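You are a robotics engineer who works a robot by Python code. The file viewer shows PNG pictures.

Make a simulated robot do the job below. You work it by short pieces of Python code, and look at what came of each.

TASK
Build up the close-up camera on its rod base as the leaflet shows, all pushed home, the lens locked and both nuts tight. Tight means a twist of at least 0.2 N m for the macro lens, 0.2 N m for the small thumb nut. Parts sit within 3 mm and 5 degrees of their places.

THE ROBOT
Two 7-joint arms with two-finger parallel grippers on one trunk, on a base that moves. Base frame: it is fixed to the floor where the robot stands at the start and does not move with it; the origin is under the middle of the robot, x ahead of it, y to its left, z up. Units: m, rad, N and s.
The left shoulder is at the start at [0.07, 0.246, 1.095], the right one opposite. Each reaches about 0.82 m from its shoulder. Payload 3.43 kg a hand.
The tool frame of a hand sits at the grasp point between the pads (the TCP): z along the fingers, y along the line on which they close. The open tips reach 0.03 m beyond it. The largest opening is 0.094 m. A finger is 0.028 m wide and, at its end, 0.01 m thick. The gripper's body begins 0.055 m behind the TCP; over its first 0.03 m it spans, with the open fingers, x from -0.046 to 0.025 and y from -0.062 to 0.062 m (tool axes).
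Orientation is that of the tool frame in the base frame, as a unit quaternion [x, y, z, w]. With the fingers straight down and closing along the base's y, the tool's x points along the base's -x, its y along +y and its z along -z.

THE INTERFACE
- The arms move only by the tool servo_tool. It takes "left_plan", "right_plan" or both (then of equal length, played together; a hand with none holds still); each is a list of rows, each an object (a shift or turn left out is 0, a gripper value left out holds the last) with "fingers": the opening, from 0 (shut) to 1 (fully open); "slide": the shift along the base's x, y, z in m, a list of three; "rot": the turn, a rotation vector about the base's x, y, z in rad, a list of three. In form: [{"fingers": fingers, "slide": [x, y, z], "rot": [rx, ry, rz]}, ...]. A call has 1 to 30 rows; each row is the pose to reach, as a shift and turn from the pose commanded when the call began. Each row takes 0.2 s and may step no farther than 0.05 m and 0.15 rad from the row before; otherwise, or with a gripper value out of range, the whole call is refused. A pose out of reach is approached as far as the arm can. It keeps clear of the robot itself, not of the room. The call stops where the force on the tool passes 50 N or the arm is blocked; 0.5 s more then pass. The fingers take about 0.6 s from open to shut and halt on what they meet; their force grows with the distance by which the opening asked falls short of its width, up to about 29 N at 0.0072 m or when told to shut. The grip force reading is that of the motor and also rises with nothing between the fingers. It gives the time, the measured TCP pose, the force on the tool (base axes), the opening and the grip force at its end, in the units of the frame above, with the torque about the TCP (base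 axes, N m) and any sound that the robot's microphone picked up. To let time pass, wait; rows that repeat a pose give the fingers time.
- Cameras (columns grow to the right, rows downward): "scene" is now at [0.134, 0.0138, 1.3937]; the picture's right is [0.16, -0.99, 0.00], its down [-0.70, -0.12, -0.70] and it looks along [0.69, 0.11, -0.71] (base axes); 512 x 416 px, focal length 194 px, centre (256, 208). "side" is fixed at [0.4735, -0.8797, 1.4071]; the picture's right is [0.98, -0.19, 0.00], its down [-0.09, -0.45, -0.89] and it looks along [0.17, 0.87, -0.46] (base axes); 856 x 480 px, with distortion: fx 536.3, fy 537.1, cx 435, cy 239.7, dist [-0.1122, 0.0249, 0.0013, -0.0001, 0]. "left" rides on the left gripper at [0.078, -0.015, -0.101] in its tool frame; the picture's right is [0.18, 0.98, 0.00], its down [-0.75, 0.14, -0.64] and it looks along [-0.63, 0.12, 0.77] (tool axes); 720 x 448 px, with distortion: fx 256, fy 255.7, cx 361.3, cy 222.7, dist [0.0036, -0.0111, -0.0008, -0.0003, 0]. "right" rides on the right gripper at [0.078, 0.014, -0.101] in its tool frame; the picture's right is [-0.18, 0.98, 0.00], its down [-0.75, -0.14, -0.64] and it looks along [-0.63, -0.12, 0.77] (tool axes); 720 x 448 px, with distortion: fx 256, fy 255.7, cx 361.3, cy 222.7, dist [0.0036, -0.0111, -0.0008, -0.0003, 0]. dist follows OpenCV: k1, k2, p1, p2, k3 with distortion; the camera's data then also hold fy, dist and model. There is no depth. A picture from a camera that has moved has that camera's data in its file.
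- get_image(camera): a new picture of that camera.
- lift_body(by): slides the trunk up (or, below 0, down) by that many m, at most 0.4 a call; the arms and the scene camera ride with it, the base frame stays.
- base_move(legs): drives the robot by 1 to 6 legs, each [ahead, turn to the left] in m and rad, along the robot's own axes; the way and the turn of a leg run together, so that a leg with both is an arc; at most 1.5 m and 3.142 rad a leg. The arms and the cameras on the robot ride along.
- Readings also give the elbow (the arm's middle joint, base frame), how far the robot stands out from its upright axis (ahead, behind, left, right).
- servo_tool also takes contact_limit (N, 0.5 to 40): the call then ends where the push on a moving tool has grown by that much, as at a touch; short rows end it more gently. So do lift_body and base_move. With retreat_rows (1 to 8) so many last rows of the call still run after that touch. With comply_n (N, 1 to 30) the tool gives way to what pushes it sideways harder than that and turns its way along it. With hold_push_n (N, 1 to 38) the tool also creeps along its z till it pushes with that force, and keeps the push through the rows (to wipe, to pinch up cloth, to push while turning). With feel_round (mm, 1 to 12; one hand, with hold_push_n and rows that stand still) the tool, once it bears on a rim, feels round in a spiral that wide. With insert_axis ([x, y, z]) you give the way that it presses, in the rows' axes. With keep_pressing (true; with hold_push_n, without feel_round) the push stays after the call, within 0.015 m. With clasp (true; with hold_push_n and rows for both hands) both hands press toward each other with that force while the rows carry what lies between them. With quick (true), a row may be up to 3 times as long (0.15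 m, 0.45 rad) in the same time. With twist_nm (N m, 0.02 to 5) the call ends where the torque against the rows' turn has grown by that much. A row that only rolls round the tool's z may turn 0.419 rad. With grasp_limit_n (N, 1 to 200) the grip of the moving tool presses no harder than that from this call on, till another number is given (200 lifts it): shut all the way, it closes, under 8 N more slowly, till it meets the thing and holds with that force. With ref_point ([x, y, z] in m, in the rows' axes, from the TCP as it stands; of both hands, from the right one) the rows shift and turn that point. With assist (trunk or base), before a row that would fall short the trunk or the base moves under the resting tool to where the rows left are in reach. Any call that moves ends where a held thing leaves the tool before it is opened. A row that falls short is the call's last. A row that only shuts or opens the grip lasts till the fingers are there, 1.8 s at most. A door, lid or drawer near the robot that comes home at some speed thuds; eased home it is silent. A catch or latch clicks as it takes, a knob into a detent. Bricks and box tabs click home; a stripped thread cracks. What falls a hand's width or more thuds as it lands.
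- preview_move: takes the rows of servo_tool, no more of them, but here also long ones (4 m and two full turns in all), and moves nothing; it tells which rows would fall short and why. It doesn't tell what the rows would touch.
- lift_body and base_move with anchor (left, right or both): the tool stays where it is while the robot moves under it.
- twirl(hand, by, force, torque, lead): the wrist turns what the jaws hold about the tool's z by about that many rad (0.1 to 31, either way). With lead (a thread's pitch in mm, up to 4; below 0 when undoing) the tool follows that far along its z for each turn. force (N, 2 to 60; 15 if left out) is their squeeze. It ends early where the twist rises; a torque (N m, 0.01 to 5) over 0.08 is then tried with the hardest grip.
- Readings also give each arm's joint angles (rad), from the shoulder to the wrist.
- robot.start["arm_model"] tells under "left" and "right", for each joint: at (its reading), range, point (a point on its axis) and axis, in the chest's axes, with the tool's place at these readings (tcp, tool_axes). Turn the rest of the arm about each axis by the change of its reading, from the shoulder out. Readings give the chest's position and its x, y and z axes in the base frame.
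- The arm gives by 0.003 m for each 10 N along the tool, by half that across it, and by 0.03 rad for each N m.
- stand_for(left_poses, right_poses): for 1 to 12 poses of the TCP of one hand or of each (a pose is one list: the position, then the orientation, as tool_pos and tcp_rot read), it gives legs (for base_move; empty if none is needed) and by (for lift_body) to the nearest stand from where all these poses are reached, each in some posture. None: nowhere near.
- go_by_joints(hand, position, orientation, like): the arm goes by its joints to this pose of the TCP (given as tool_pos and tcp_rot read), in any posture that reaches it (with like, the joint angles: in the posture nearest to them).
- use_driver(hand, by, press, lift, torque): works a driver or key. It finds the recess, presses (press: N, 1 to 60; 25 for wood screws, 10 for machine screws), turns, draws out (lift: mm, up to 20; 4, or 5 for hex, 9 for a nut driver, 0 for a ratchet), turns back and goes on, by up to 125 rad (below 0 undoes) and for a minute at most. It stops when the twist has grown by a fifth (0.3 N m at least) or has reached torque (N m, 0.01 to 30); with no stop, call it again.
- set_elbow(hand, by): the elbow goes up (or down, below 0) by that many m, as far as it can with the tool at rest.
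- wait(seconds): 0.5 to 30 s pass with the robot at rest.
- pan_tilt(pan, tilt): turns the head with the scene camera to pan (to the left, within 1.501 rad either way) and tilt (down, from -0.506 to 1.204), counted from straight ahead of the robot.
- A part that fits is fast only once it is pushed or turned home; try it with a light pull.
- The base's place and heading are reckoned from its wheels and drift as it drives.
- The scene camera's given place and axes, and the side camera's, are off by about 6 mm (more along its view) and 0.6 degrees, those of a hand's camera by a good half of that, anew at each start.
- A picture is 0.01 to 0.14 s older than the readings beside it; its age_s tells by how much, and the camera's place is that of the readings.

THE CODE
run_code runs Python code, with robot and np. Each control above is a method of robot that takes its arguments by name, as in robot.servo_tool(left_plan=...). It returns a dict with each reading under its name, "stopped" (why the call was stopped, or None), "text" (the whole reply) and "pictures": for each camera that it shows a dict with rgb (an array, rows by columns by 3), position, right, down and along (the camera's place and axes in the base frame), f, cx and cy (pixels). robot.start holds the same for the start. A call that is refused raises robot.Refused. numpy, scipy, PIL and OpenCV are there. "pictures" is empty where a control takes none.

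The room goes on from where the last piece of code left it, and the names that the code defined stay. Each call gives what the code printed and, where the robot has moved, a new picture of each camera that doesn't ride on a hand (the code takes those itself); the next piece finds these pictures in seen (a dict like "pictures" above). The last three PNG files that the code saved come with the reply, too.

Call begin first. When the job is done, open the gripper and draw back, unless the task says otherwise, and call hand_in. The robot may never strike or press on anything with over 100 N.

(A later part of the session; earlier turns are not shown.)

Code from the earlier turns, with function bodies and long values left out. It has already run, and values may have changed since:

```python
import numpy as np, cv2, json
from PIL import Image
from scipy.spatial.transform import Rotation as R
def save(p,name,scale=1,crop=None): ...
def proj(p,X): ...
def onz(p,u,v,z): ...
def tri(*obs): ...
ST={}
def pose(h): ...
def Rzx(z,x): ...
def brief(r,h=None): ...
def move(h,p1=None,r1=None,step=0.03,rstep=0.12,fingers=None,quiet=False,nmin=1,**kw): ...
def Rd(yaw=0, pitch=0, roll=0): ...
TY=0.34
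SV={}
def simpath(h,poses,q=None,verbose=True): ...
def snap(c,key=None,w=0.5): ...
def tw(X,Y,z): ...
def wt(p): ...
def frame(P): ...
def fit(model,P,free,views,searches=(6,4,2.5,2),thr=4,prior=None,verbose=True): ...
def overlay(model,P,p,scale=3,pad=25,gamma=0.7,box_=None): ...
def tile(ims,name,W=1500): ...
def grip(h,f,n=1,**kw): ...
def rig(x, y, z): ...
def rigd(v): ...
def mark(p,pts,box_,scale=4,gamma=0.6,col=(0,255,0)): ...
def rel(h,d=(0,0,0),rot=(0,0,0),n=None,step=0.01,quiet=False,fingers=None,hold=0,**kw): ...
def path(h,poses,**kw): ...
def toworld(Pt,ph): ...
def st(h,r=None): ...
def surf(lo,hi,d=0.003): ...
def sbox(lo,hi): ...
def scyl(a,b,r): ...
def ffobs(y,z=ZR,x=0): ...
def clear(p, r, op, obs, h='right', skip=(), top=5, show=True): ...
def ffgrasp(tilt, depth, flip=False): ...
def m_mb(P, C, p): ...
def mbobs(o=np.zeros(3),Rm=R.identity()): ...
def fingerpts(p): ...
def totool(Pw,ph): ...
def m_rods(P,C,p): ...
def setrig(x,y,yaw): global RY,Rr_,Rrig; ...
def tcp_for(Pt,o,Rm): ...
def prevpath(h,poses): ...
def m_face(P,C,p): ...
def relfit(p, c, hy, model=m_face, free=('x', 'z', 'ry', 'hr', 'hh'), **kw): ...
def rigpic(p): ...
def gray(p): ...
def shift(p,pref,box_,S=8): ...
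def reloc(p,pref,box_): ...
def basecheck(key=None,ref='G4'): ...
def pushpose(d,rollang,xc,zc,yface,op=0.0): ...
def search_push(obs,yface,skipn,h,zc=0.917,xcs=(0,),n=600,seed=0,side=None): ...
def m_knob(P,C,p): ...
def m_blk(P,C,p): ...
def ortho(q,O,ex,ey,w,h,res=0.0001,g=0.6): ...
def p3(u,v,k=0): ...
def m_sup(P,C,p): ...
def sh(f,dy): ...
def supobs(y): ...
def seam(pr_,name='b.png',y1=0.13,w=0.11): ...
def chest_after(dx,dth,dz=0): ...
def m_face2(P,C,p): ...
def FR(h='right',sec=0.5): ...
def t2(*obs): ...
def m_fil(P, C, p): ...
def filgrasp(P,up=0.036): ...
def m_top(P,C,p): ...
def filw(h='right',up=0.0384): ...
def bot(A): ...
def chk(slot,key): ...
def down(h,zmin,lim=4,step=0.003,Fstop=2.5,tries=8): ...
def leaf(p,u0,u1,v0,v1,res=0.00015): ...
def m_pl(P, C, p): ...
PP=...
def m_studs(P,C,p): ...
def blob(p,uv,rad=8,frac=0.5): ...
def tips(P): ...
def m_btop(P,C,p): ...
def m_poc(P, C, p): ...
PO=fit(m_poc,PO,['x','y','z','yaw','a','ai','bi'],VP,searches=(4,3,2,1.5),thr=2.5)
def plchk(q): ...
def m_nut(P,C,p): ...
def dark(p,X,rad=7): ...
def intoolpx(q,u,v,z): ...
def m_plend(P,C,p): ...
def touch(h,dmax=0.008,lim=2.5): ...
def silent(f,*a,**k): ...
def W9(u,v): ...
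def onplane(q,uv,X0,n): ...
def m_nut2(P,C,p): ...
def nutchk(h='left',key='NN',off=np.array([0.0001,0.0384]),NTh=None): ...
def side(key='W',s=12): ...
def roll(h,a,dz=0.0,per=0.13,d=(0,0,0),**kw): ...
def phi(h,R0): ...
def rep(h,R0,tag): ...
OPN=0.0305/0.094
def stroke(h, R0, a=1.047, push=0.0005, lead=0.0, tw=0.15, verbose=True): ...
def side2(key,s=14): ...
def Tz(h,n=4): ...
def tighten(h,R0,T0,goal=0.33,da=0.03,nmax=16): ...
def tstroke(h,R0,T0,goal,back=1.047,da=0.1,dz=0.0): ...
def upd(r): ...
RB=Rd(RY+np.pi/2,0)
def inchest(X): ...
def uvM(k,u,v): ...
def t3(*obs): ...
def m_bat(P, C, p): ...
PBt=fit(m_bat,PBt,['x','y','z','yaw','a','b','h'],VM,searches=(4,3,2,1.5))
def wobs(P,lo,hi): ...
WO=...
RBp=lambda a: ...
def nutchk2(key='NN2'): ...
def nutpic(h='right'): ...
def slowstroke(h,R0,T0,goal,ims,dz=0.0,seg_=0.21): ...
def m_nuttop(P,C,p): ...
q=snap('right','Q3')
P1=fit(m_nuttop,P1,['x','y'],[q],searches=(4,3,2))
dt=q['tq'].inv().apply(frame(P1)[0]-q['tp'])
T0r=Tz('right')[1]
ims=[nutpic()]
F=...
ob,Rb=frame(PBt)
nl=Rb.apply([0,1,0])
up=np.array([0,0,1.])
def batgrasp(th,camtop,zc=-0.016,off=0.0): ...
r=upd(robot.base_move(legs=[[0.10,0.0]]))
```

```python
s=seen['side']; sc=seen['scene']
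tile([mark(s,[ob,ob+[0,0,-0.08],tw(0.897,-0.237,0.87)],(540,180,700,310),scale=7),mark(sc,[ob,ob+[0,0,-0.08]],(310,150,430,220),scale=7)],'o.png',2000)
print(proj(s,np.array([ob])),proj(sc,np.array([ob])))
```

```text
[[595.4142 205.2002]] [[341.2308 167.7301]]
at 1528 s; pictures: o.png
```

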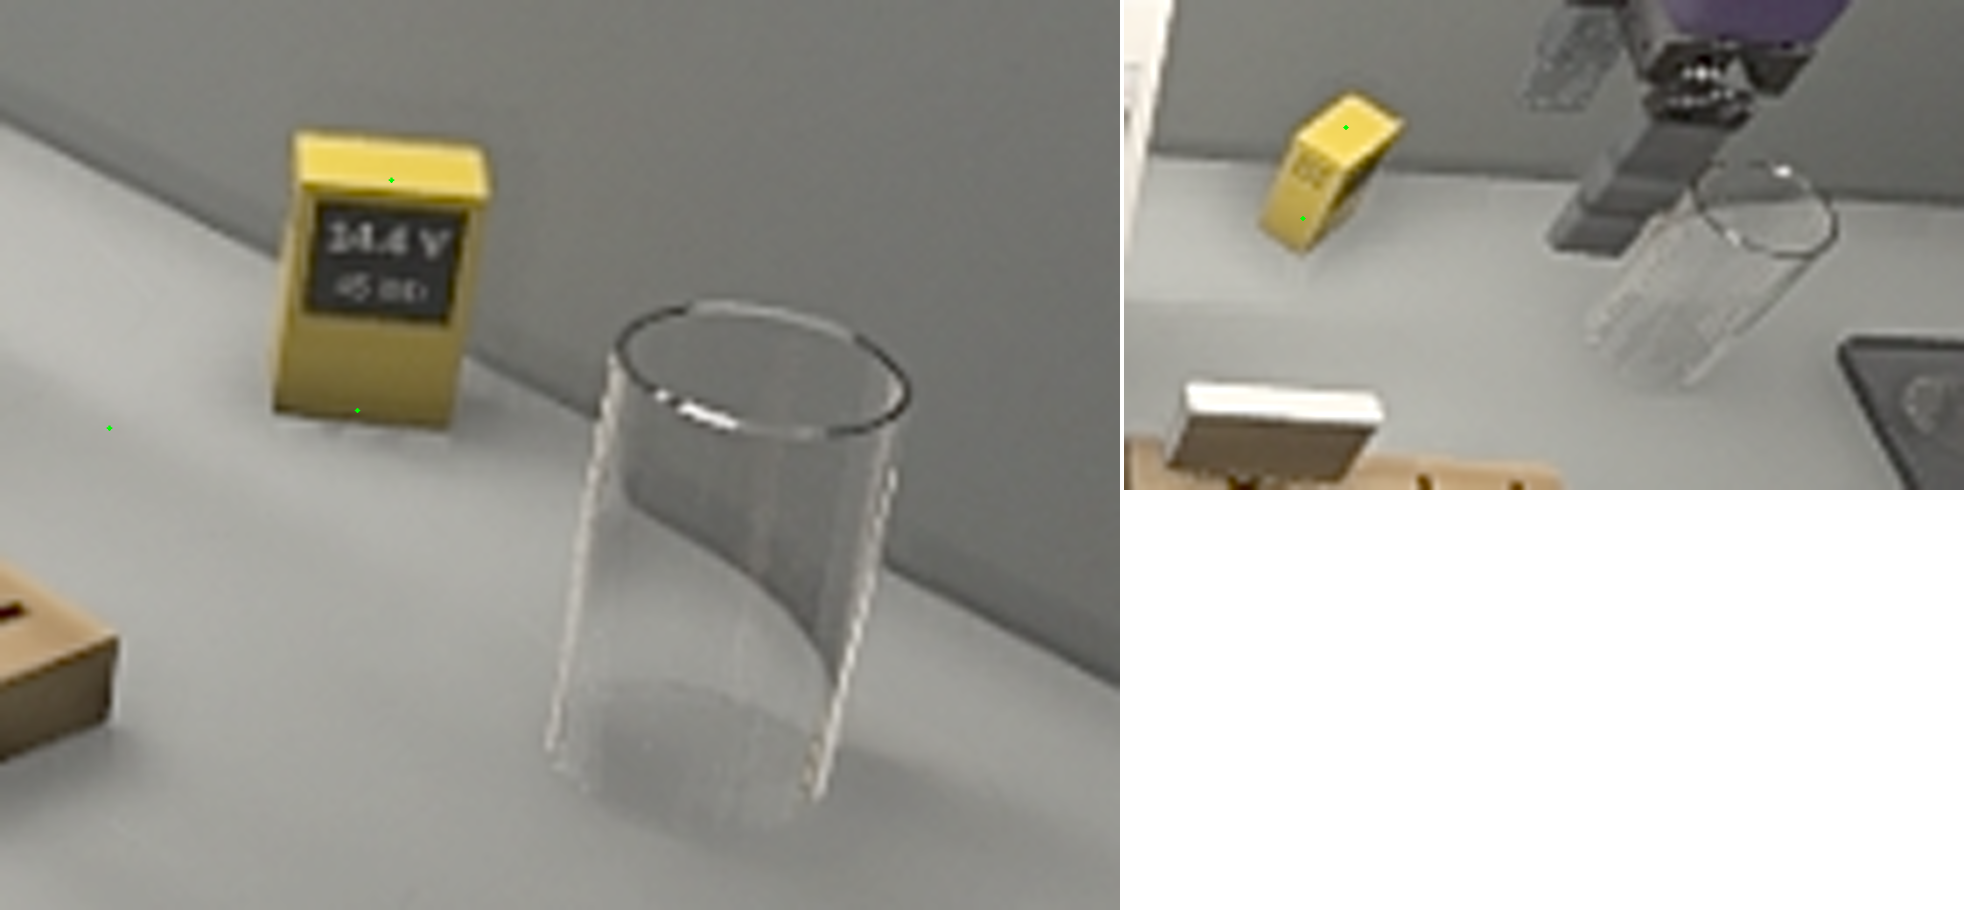

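```python
import inspect
print(PBt); print(PO); print(PP)
print(ob,nl)
print(WO.keys())
st('left');st('right')
```

```text
{'x': np.float64(1.013970721910258), 'y': np.float64(0.08483377538794741), 'z': np.float64(0.9427348941037261), 'yaw': np.float64(-3.5551467837135946), 'rx': 0, 'ry': 0, 'a': np.float64(0.027837929320160805), 'b': np.float64(0.018087440152201727), 'h': np.float64(0.07882892375468975)}
{'x': np.float64(0.5151106180447074), 'y': np.float64(0.08144891361576254), 'z': np.float64(0.9793811725099172), 'yaw': np.float64(0.27329444897310384), 'rx': 0, 'ry': 0, 'a': np.float64(0.03256656805277659), 'b': 0.0258, 'ai': np.float64(0.028545096316931955), 'bi': np.float64(0.021998888186327118)}
{'x': np.float64(0.7035144553979422), 'y': np.float64(0.05134935759450339), 'z': np.float64(0.9038884104178322), 'yaw': np.float64(0.36394656571433504), 'rx': 0, 'ry': 0, 'a': np.float64(0.01776212284852413), 'b': np.float64(0.05240664090677649), 'q': np.float64(0.010635879577587052), 'k': np.float64(0.006689841629624497), 'h': np.float64(0.022252979006977563), 'ss': np.float64(0.03831027007646096), 'hr': np.float64(0.003381436853744072)}
[1.014  0.0848 0.9427] [-0.4019 -0.9157  0.    ]
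dict_keys(['bat', 'mon', 'tray', 'wall', 'leaf', 'glass'])
 left rig [0.0828 0.3616 1.172 ] z [-0.003  0.    -1.   ] x [0.001 1.    0.   ] F [0.1 0.1 0.7] T [0.02 0.   0.04] op 0.0305
 right rig [ 0.2751 -0.2059  1.1395] z [-0.002 -0.001 -1.   ] x [ 0.003 -1.     0.001] F [ 0.1  0.1 -0.1] T [0.   0.   0.01] op 0.0753
at 1528 s; pictures: none, as the robot has not moved
```

```python
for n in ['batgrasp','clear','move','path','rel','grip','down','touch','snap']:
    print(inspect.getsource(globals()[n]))
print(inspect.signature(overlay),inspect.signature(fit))
sd_=seen['side']; sc_=seen['scene']
X,e=tri((sd_,540+762/7,180+370/7+0),(sc_,310+(1765-1124)/7,150+210/7)); print(X,wt(X),e)
print(wt(onz(sd_,540+690/7,180+765/7,0.861)))
```

```text
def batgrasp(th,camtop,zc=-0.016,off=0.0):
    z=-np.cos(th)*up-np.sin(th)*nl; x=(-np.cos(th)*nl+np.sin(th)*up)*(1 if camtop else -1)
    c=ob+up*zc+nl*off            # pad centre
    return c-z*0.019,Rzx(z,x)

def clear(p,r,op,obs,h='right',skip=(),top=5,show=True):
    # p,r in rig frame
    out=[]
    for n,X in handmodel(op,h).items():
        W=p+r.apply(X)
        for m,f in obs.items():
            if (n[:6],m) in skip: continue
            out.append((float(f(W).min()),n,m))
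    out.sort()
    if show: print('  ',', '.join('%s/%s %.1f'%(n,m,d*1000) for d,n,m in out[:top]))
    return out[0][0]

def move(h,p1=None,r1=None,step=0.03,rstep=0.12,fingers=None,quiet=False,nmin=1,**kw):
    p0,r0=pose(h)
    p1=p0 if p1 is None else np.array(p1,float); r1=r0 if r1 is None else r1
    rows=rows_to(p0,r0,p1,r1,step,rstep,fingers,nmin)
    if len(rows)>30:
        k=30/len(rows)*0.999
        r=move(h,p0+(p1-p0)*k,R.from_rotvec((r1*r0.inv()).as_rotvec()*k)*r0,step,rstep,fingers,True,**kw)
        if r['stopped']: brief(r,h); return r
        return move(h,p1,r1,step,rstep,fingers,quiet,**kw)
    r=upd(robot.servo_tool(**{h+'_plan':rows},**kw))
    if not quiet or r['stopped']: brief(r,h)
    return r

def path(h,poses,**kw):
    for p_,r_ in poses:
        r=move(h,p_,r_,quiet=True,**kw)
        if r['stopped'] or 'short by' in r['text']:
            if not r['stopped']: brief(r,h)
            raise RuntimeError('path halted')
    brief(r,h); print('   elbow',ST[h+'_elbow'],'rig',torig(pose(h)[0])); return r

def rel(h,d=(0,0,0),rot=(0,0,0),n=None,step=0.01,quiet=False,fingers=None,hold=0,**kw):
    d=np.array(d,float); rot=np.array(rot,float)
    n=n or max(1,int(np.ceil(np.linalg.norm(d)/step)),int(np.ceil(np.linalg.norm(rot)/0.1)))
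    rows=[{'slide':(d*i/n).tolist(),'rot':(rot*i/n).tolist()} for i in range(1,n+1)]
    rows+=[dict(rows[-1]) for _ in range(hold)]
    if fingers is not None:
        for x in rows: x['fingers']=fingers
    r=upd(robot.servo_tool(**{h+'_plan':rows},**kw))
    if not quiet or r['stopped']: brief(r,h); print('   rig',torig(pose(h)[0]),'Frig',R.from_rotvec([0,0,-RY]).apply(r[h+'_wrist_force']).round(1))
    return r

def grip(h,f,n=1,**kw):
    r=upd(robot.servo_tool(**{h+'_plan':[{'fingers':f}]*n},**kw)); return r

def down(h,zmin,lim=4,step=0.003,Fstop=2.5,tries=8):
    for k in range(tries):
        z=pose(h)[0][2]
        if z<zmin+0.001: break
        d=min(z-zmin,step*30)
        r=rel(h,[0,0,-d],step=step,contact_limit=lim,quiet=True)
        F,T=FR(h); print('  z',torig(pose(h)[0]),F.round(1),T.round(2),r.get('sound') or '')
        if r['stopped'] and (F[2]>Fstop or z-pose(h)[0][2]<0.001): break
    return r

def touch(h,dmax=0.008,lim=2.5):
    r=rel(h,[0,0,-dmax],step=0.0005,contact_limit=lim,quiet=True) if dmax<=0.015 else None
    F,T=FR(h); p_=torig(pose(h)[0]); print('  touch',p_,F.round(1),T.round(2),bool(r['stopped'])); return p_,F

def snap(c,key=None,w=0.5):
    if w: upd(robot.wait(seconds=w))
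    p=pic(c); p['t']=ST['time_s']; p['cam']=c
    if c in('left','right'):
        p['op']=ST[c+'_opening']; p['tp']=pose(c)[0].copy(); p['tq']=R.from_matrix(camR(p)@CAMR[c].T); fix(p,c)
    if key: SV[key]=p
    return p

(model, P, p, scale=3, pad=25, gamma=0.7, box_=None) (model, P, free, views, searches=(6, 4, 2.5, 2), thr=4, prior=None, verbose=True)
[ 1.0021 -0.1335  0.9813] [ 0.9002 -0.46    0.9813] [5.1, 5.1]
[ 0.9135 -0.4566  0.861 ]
at 1528 s; pictures: none, as the robot has not moved
```

```python
gl=tw(0.905,-0.458,0.861); WO['glass']=scyl(gl,gl+[0,0,0.13],0.047)
pg,rg=batgrasp(0.7,0)
print(pg,wt(pg),rg.as_matrix().round(3))
for dz in (0,0.03,0.06,0.12): clear(pg+up*dz,rg,0.070,WO)
p0,r0=pose('right'); print(p0,wt(p0),(rg*r0.inv()).as_rotvec())
prevpath('right',[(pg+up*0.15,rg),(pg,rg)])
simpath('right',[(pg+up*0.15,rg),(pg,rg)])
print(ST['right_joint angles'])
for k in np.linspace(0,1,6):
    clear(p0+(pg+up*0.15-p0)*k,R.from_rotvec((rg*r0.inv()).as_rotvec()*k)*r0,0.075,WO,top=3)
```

```text
[1.0091 0.0736 0.9413] [ 0.9758 -0.2671  0.9413] [[-0.307 -0.916  0.259]
 [-0.7    0.402  0.59 ]
 [-0.644 -0.    -0.765]]
   fingerP/bat 7.0, fingerM/bat 7.0, fingerM/wall 10.8, body/wall 19.1, cam/glass 29.0
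   fingerP/bat 7.0, fingerM/bat 7.0, fingerM/wall 10.8, body/wall 19.1, cam/glass 31.5
   fingerM/wall 10.8, body/wall 19.1, fingerP/bat 27.5, fingerM/bat 27.5, cam/glass 42.6
   fingerM/wall 10.8, body/wall 19.1, wrist/wall 67.3, fingerP/wall 69.1, cam/glass 80.8
[0.8188 0.0203 1.1395] [ 0.7787 -0.2539  1.1395] [ 0.7134 -0.0489 -0.666 ]
every row is in reach
[1.009 0.074 1.091] q [ 1.86  0.98  1.04  0.93 -0.44 -1.1  -0.6 ] m 0.62 e 0.000 leaf -0.182 zmin 1.059 elb [ 0.65 -0.16  1.27]
[1.009 0.074 0.941] q [ 1.49  0.88  1.11  0.74 -0.27 -0.9  -0.94] m 0.71 e 0.000 leaf -0.256 zmin 0.909 elb [ 0.66 -0.13  1.2 ]
[2.491, 1.162, 0.712, 1.676, -0.642, -1.894, -0.297]
   body/leaf 124.5, fingerP/leaf 141.8, fingerP/mon 143.7
   body/leaf 123.7, fingerP/mon 132.1, fingerP/leaf 135.0
   body/wall 118.0, body/leaf 124.2, fingerM/wall 126.1
   body/wall 82.7, fingerM/wall 87.2, wrist/wall 117.0
   fingerM/wall 48.2, body/wall 49.8, wrist/wall 91.0
   fingerM/wall 9.0, body/wall 19.1, wrist/wall 67.3
at 1528 s; pictures: scene, side
```

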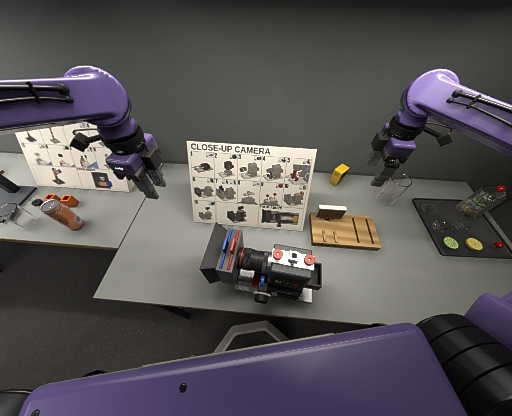

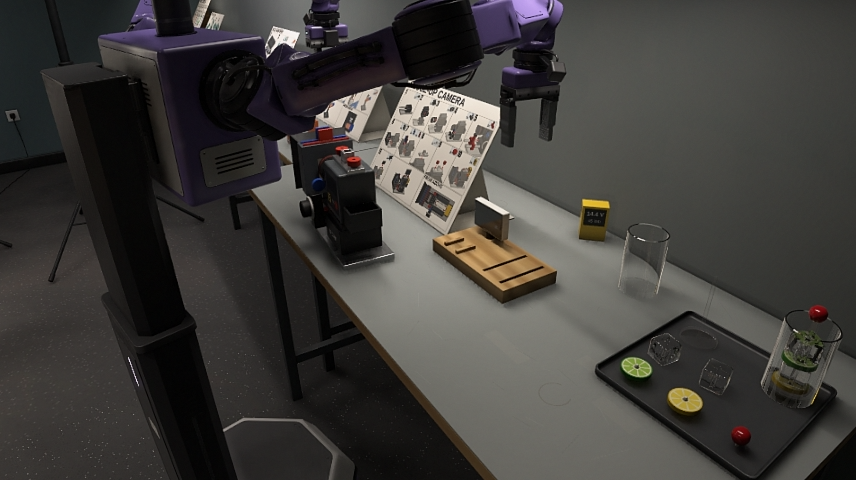

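```python
tX=np.array([np.cos(TY),np.sin(TY),0]); tYv=np.array([-np.sin(TY),np.cos(TY),0])
path('right',[(pg+up*0.15-tX*0.05,rg)],fingers=0.070/0.094)
move('right',pg+up*0.10-tX*0.03,rg,contact_limit=5)
p=snap('right','BG1'); save(p,'a.png') if False else None
Image.fromarray(overlay(m_bat,PBt,p,scale=2,box_=(0,0,720,448))).save('a.png'); st('right')
```

```text
t=1530.9 stop=None
  right p=[0.961, 0.0565, 1.0897] q=[-0.514, 0.786, 0.188, 0.288] F=[-0.2, 0.4, 0.0] T=[0.0, -0.01, -0.02] op=0.0703 g=0.1 j=[2.108, 1.166, 0.826, 1.281, -0.564, -0.981, -0.518]
  >> right joints allow a turn about the tool's z of: [4.189, -2.618]
   elbow [0.6201, -0.2227, 1.2831] rig [ 0.4218 -0.2101  1.0897]
t=1533.5 stop=None
  right p=[0.981, 0.0642, 1.0426] q=[-0.513, 0.786, 0.188, 0.288] F=[-0.8, 0.5, -0.8] T=[-0.02, 0.0, 0.0] op=0.0703 g=0.1 j=[1.923, 1.075, 0.867, 1.136, -0.445, -0.904, -0.681]
  >> right joints allow a turn about the tool's z of: [4.189, -2.443]
 right rig [ 0.4431 -0.2083  1.0425] z [ 0.412  0.497 -0.763] x [-0.487 -0.588 -0.646] F [-0.  -0.5  0.3] T [-0.02  0.03 -0.01] op 0.0703
at 1534 s; pictures: scene, side, a.png
```

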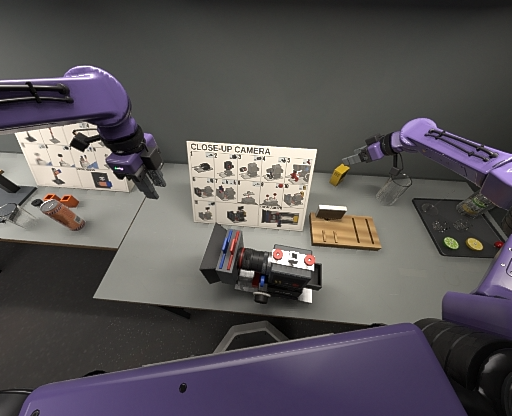

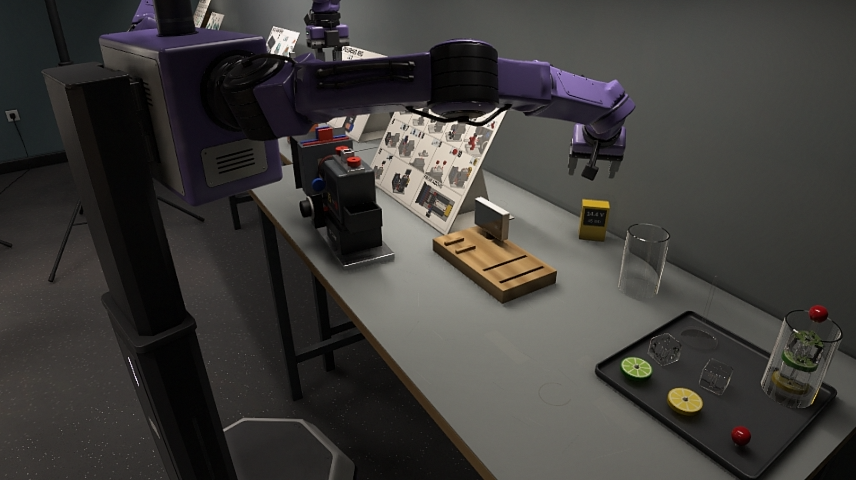

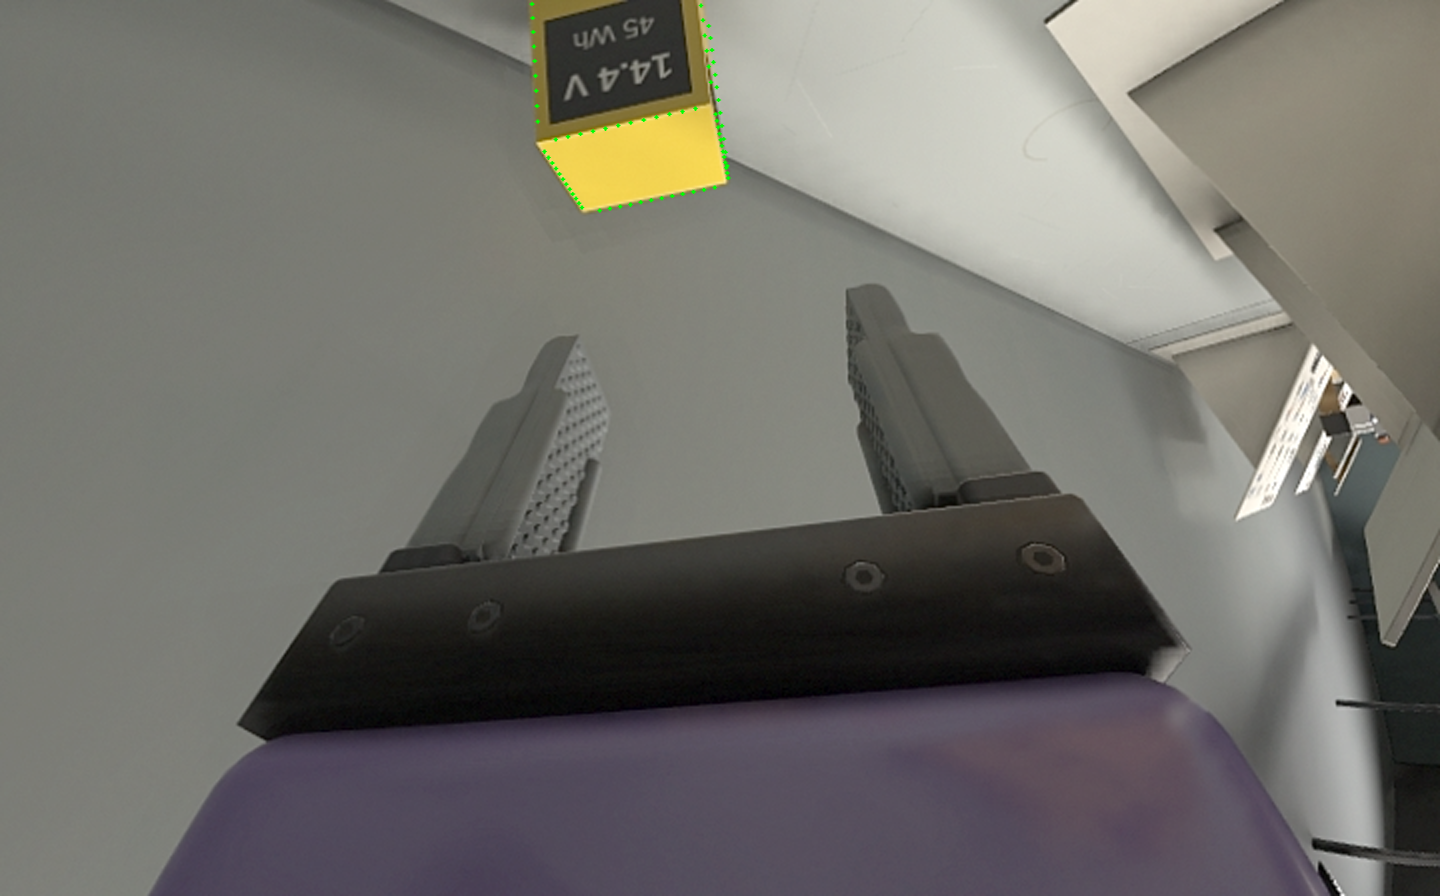

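```python
r=move('right',pg+up*0.055,rg,contact_limit=4,step=0.01)
p=snap('right','BG2')
PB2=fit(m_bat,PBt,['x','y','z','yaw','a','b'],[SV['BG1'],p],searches=(4,2.5,2))
# wall/table junction
Image.fromarray(overlay(m_bat,PB2,p,scale=2,box_=(0,0,720,448))).save('a.png'); st('right')
```

```text
t=1536.8 stop=None
  right p=[1.0089, 0.0729, 0.9959] q=[-0.513, 0.786, 0.188, 0.288] F=[-0.5, 0.3, -0.6] T=[0.0, 0.02, 0.01] op=0.0703 g=0.0 j=[1.693, 0.927, 0.96, 0.866, -0.272, -0.922, -0.845]
  >> right joints allow a turn about the tool's z of: [4.189, -2.269]
n [73, 67] mad 0.24 x=1.0128(0.2) y=0.0823(0.4) z=0.9444(0.3) yaw=-3.5611(3.7) a=0.0274(0.1) b=0.0177(0.1)
 right rig [ 0.4733 -0.207   0.9958] z [ 0.412  0.497 -0.763] x [-0.487 -0.588 -0.646] F [ 0.4  0.3 -0.3] T [-0.02 -0.02  0.02] op 0.0703
at 1537 s; pictures: scene, side, a.png
```

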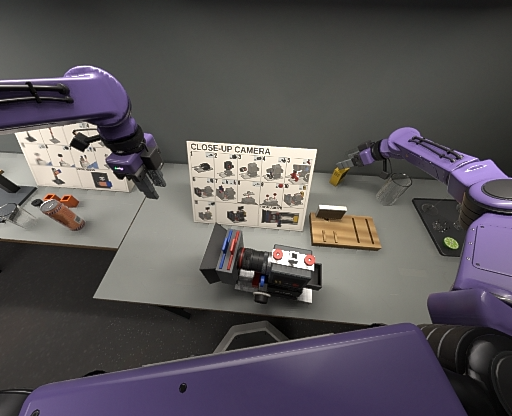

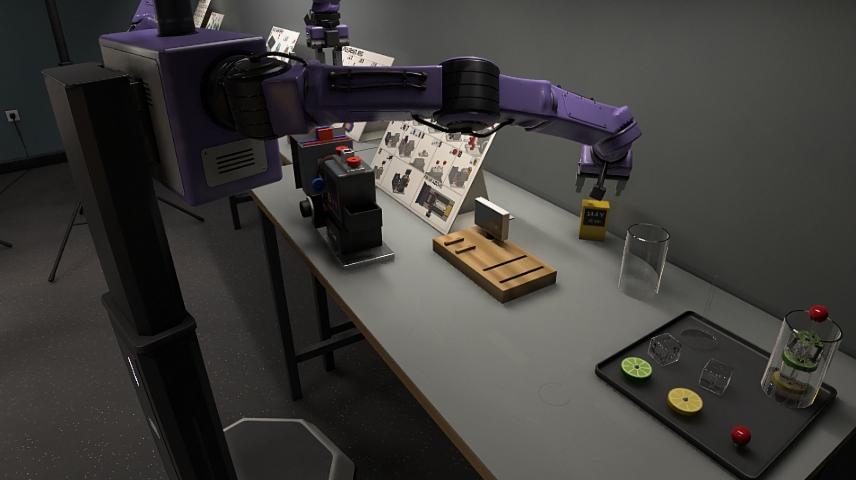

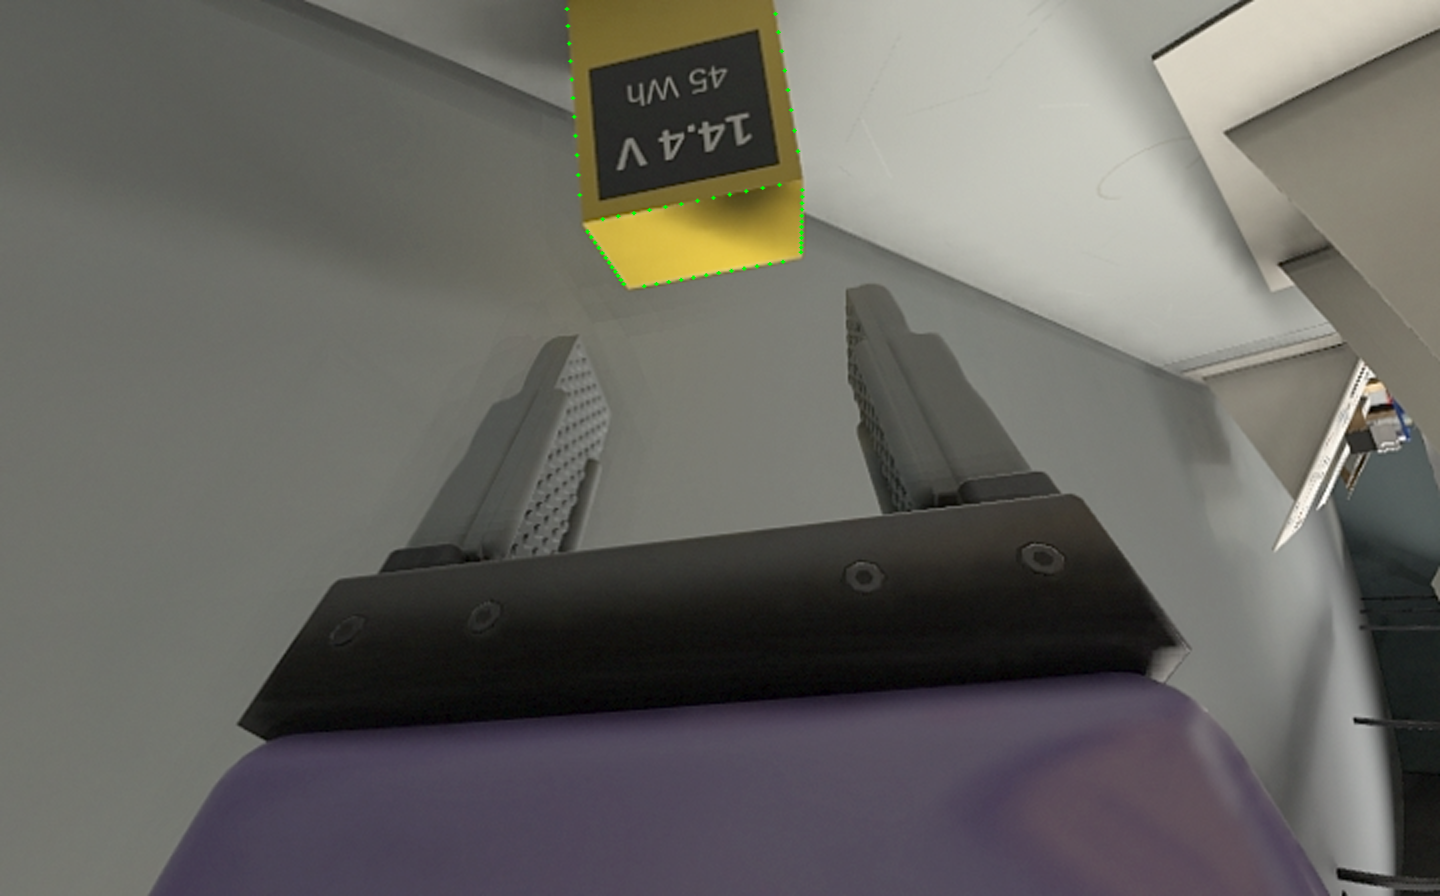

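```python
pg2=pg+np.array([-0.0007,-0.0015,0.0])
r=move('right',pg2+up*0.02,rg,contact_limit=3,step=0.004)
if not r['stopped']:
    r=move('right',pg2,rg,contact_limit=3,step=0.003)
p=snap('right','BG3')
PB3=fit(m_bat,PB2,['x','y','z','yaw'],[p],searches=(4,2.5,2))
Image.fromarray(overlay(m_bat,PB3,p,scale=2,box_=(0,0,720,448))).save('a.png'); st('right')
T_=totool(PB3,p); print(T_['x'],T_['y'],T_['z'],T_['R0'].as_matrix().round(3))
```

```text
t=1539.7 stop=None
  right p=[1.0064, 0.0726, 0.963] q=[-0.514, 0.787, 0.189, 0.283] F=[-0.2, -0.7, 0.9] T=[0.03, 0.0, -0.01] op=0.0703 g=0.0 j=[1.595, 0.895, 0.986, 0.801, -0.22, -0.902, -0.918]
  >> right joints allow a turn about the tool's z of: [4.189, -2.269]
t=1541.9 stop=None
  right p=[1.0082, 0.0712, 0.9395] q=[-0.516, 0.785, 0.185, 0.286] F=[0.2, 0.5, -0.6] T=[-0.02, 0.01, -0.02] op=0.0703 g=0.2 j=[1.527, 0.864, 1.011, 0.744, -0.188, -0.885, -0.977]
  >> right joints allow a turn about the tool's z of: [4.363, -2.094]
n [78] mad 0.21 x=1.0122(0.1) y=0.0819(0.1) z=0.9433(0.1) yaw=-3.5522(4.8)
 right rig [ 0.4713 -0.2088  0.9391] z [ 0.41   0.493 -0.768] x [-0.485 -0.595 -0.641] F [ 0.2  0.5 -0.6] T [ 0.02 -0.01 -0.01] op 0.0703
-0.011402575514675108 0.0006624274193046667 0.003996174348765055 [[-0.002  0.768 -0.64 ]
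 [ 1.    -0.001 -0.005]
 [-0.004 -0.64  -0.768]]
at 1542 s; pictures: scene, side, a.png
```

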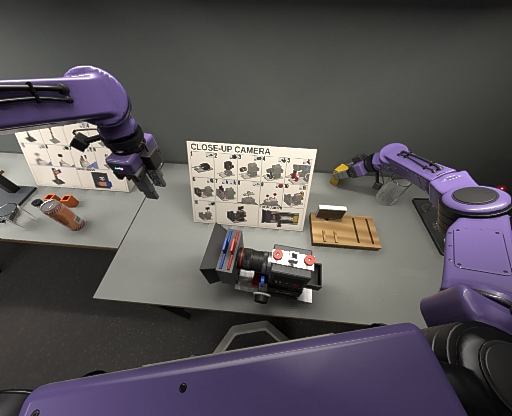

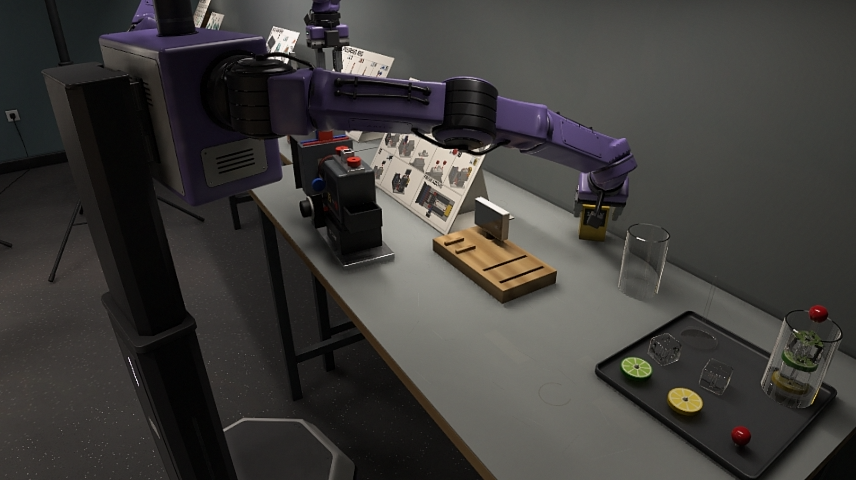

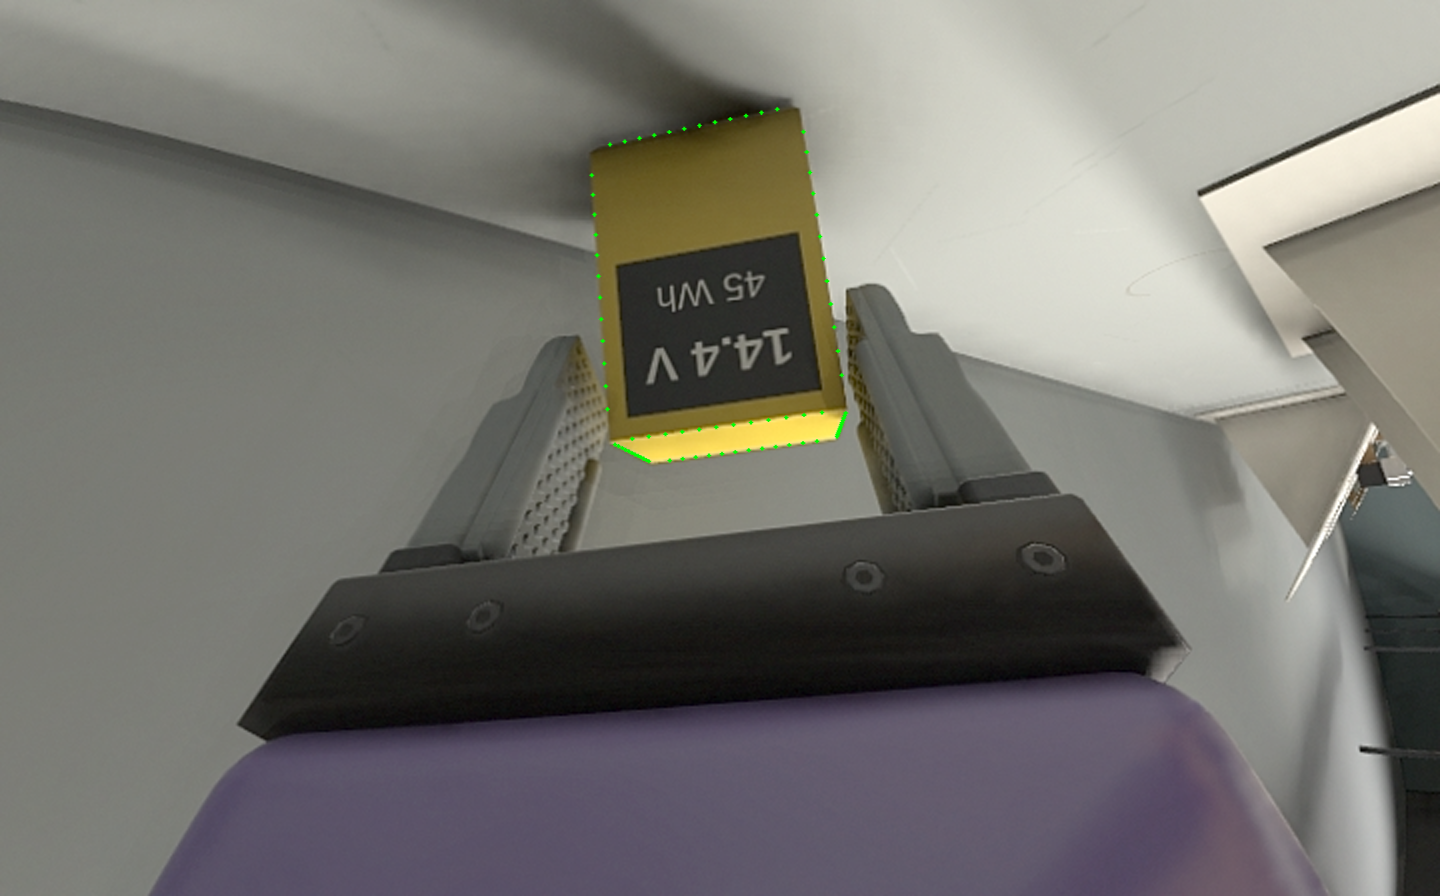

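```python
F0,T0=FR('right',1.0); print(F0,T0)
r=grip('right',0.0,grasp_limit_n=200); brief(r,'right')
print(FR('right'))
zgrab=pose('right')[0][2]
r=rel('right',[0,0,0.02],step=0.004)
F1,T1=FR('right',1.0); print(F1-F0,T1-T0)
p=snap('right','BG4')
Ph=toworld(T_,p)
PB4=fit(m_bat,Ph,['x','y','z','yaw','rx','ry'],[p],searches=(4,2.5,2))
Image.fromarray(overlay(m_bat,PB4,p,scale=2,box_=(0,0,720,448))).save('a.png'); st('right')
TB=totool(PB4,p); print(TB['x'],TB['y'],TB['z'],TB['R0'].as_matrix().round(3))
```

```text
[-0.3021 -0.3298  1.2   ] [ 0.0055  0.0192 -0.02  ]
t=1544.4 stop=None
  right p=[1.0085, 0.0713, 0.9392] q=[-0.516, 0.786, 0.185, 0.287] F=[-0.3, 0.4, 0.3] T=[0.0, -0.01, -0.05] op=0.0556 g=28.9 j=[1.525, 0.864, 1.012, 0.74, -0.187, -0.883, -0.981]
  >> right joints allow a turn about the tool's z of: [4.363, -2.094]
(array([-0.3021, -0.3298,  0.3   ]), array([-0.0055, -0.0192,  0.    ]))
t=1546.6 stop=None
  right p=[1.0092, 0.0716, 0.9594] q=[-0.517, 0.786, 0.185, 0.285] F=[0.0, -0.4, -2.5] T=[-0.09, 0.04, 0.02] op=0.0556 g=28.2 j=[1.595, 0.89, 0.979, 0.798, -0.218, -0.888, -0.932]
  >> right joints allow a turn about the tool's z of: [4.363, -2.269]
   rig [ 0.4722 -0.2088  0.9594] Frig [-0.1 -0.4 -2.5]
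[ 0.2608  0.5495 -2.9   ] [-0.044  -0.0083  0.03  ]
n [50] mad 0.06 x=1.0146(0.2) y=0.0820(0.3) z=0.9637(0.1) yaw=-0.0085(8.9) rx=0.0041(3.5) ry=-0.0061(4.0)
 right rig [ 0.4728 -0.2087  0.9599] z [ 0.407  0.492 -0.769] x [-0.486 -0.597 -0.639] F [-0.   0.2 -2.9] T [-0.01  0.08 -0.05] op 0.0556
-0.01111521722032659 -0.00041787231886047607 0.004338461349732858 [[-0.006  0.772 -0.636]
 [ 1.     0.007 -0.001]
 [ 0.004 -0.636 -0.772]]
at 1548 s; pictures: scene, side, a.png
```

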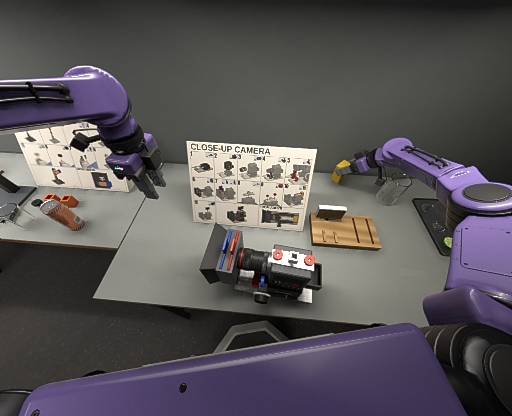

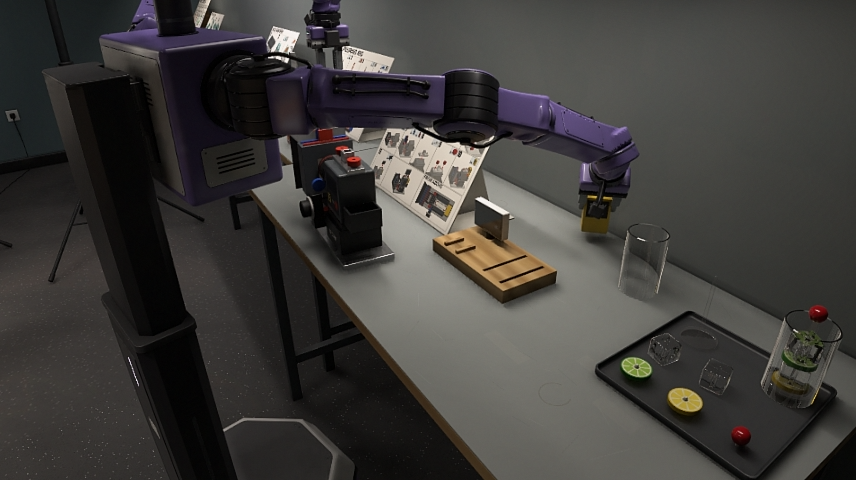

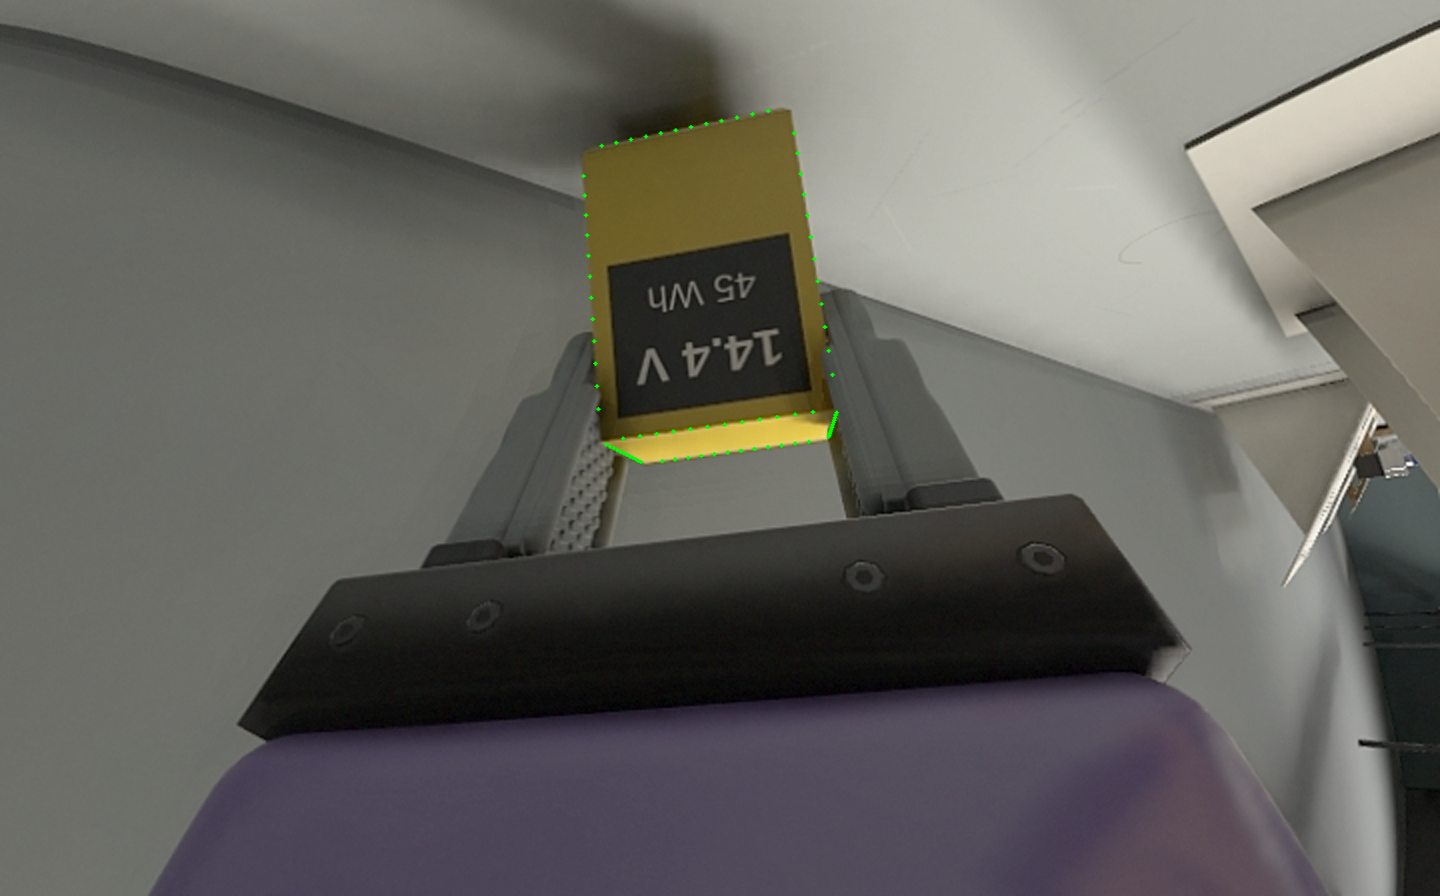

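```python
p0,r0=pose('right')
path('right',[(p0+up*0.03-tX*0.01,r0),(p0+up*0.16-tX*0.03,r0),(tw(0.86,-0.33,1.12),r0)],step=0.015)
del WO['bat']
r=upd(robot.base_move(legs=[[-0.10,0]])); print(r['text'][:1500])
st('right'); st('left')
```

```text
t=1554.1 stop=None
  right p=[0.9215, -0.024, 1.1215] q=[-0.515, 0.787, 0.186, 0.286] F=[-0.3, 0.1, -3.0] T=[-0.02, 0.01, 0.0] op=0.0556 g=29.0 j=[2.464, 1.473, 0.716, 1.477, -0.724, -1.237, -0.368]
  >> right joints allow a turn about the tool's z of: [3.316, -2.618]
   elbow [0.5745, -0.2831, 1.2527] rig [ 0.3617 -0.2766  1.1215]
time_s: 1555.7
left_tool_pos: [0.3917, 0.4552, 1.1728]
left_tcp_rot: [0.603, 0.798, 0.0, 0.0]
left_wrist_force: [-0.8, 0.1, -0.8]
left_ft_torque: [0.01, 0.0, 0.0]
left_opening: 0.0305
left_grasp_force: 0.2
left_joint angles: [2.592, 0.581, 0.689, 1.806, -0.346, -1.55, -0.688]
left_elbow: [0.067, 0.4872, 1.4284]
right_tool_pos: [0.8362, -0.0814, 1.1229]
right_tcp_rot: [-0.515, 0.786, 0.186, 0.287]
right_wrist_force: [0.0, -0.5, -2.8]
right_ft_torque: [-0.02, 0.03, -0.03]
right_opening: 0.0556
right_grasp_force: 28.8
right_joint angles: [2.466, 1.477, 0.717, 1.48, -0.728, -1.239, -0.367]
right_elbow: [0.488, -0.3411, 1.25]
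trunk travel left (down, up): [-0.808, 0.032]
robot x, y, heading: [0.099, 0.0415, 0.585]
stands out: [0.595, 0.272, 0.468, 0.625]
chest position: [0.0959, 0.0363, 1.2282]
chest axes: [[0.834, 0.5518, 0.002], [-0.5518, 0.834, 0.0003], [-0.0015, -0.0014, 1.0]]
head pan, tilt: [-0.15, 0.948]
 right rig [ 0.2639 -0.3084  1.1229] z [ 0.411  0.494 -0.766] x [-0.486 -0.592 -0.643] F [-0.1 -0.5 -2.8] T [-0.01  0.03 -0.03] op 0.0556
 left rig [-0.0163  0.3296  1.1728] z [ 0.  0. -1.] x [0.001 1.    0.   ] F [-0.7  0.3 -0.8] T [ 0.01 -0.    0.  ] op 0.0305
at 1556 s; pictures: scene, side
```

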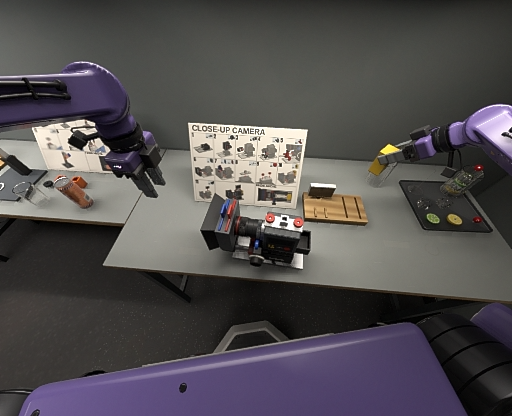

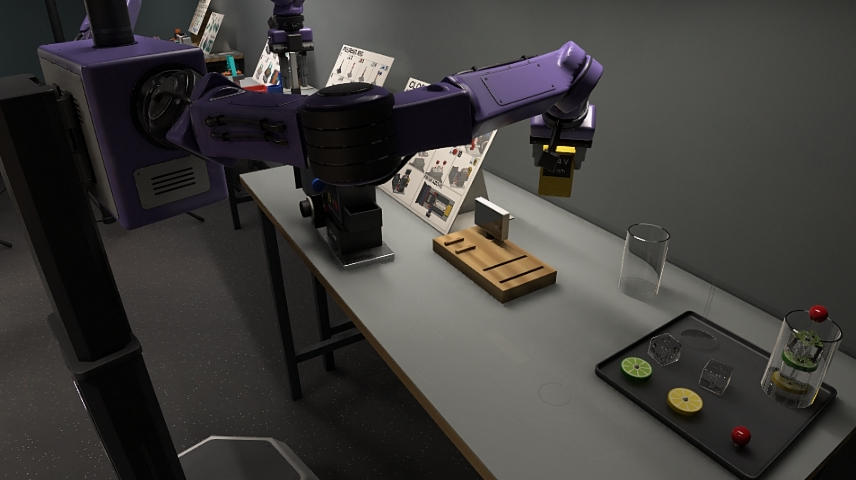

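```python
sd_=seen['side']
for nm,(u,v) in dict(bt1=(597,372),bt2=(690,314),bt3=(740,478),w1=(504,302),w2=(556,283),e1=(400,375),e2=(490,478)).items():
    print(nm,wt(onz(sd_,u,v,0.861)))
def place(X,Y,ang):
    # label normal at angle ang (table frame)
    a=ang+TY; yaw=a-np.pi/2
    o=tw(X,Y,0.9433); Rm=R.from_rotvec([0,0,yaw])
    return o,Rm
for ang in (np.pi,np.pi+0.4,np.pi+0.82):
    o,Rm=place(0.65,-0.47,ang)
    ps,rs=tcp_for(TB,o,Rm)
    print('ang',ang,wt(ps)); clear(ps,rs,0.075,WO,top=3)
    q=simpath('right',[(ps+up*0.1,rs),(ps,rs)])
    yawg=ang+TY
    rv=Rd(yawg,0); clear(o+up*0.008,rv,0.08,WO,top=3)
    for yy in (yawg,yawg-2*np.pi):
        y0=yawg-np.pi
        prevpath('right',[(ps+up*0.1,rs),(o+up*0.1,Rd(y0,0))]) if yy==yawg else None
```

```text
bt1 [ 0.6758 -0.582   0.861 ]
bt2 [ 0.9299 -0.5612  0.861 ]
bt3 [ 0.6866 -0.8188  0.861 ]
w1 [ 0.6678 -0.3583  0.861 ]
w2 [ 0.7925 -0.358   0.861 ]
e1 [ 0.4178 -0.4346  0.861 ]
e2 [ 0.4268 -0.6527  0.861 ]
ang 3.141592653589793 [ 0.6387 -0.4697  0.9396]
   fingerP/tray 54.8, body/tray 108.5, fingerM/tray 138.1
[ 0.759 -0.23   1.04 ] q [ 1.95  2.11  1.21  2.02 -1.59 -1.12  0.51] m 0.45 e 0.000 leaf 0.116 zmin 1.007 elb [ 0.34 -0.41  1.17]
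[ 0.759 -0.23   0.94 ] q [ 1.68  2.    1.08  1.92 -1.84 -0.65  0.54] m 0.47 e 0.000 leaf 0.067 zmin 0.907 elb [ 0.36 -0.41  1.2 ]
   fingerM/tray 57.5, cam/glass 114.6, body/tray 119.5
every row is in reach
ang 3.541592653589793 [ 0.6394 -0.4741  0.9396]
   fingerP/tray 58.8, body/tray 129.2, fingerM/tray 130.8
[ 0.761 -0.234  1.04 ] q [ 2.01  2.09  1.2   1.84 -1.17 -1.18 -0.13] m 0.48 e 0.000 leaf 0.099 zmin 1.007 elb [ 0.35 -0.41  1.17]
[ 0.761 -0.234  0.94 ] q [ 1.76  1.98  1.05  1.75 -1.14 -0.73 -0.41] m 0.49 e 0.000 leaf 0.050 zmin 0.907 elb [ 0.37 -0.41  1.2 ]
   fingerM/tray 57.3, cam/glass 109.1, body/tray 118.2
every row is in reach
ang 3.961592653589793 [ 0.642  -0.4781  0.9396]
   fingerP/tray 68.7, fingerM/tray 116.1, body/tray 147.1
[ 0.765 -0.237  1.04 ] q [ 2.07  1.96  1.15  1.59 -0.77 -1.44 -0.6 ] m 0.57 e 0.000 leaf 0.086 zmin 1.007 elb [ 0.39 -0.4   1.18]
[ 0.765 -0.237  0.94 ] q [ 1.86  1.86  0.97  1.49 -0.65 -1.07 -0.98] m 0.61 e 0.000 leaf 0.037 zmin 0.907 elb [ 0.4 -0.4  1.2]
   fingerM/tray 70.2, fingerP/tray 120.4, cam/glass 124.4
every row is in reach
at 1556 s; pictures: scene, side
```

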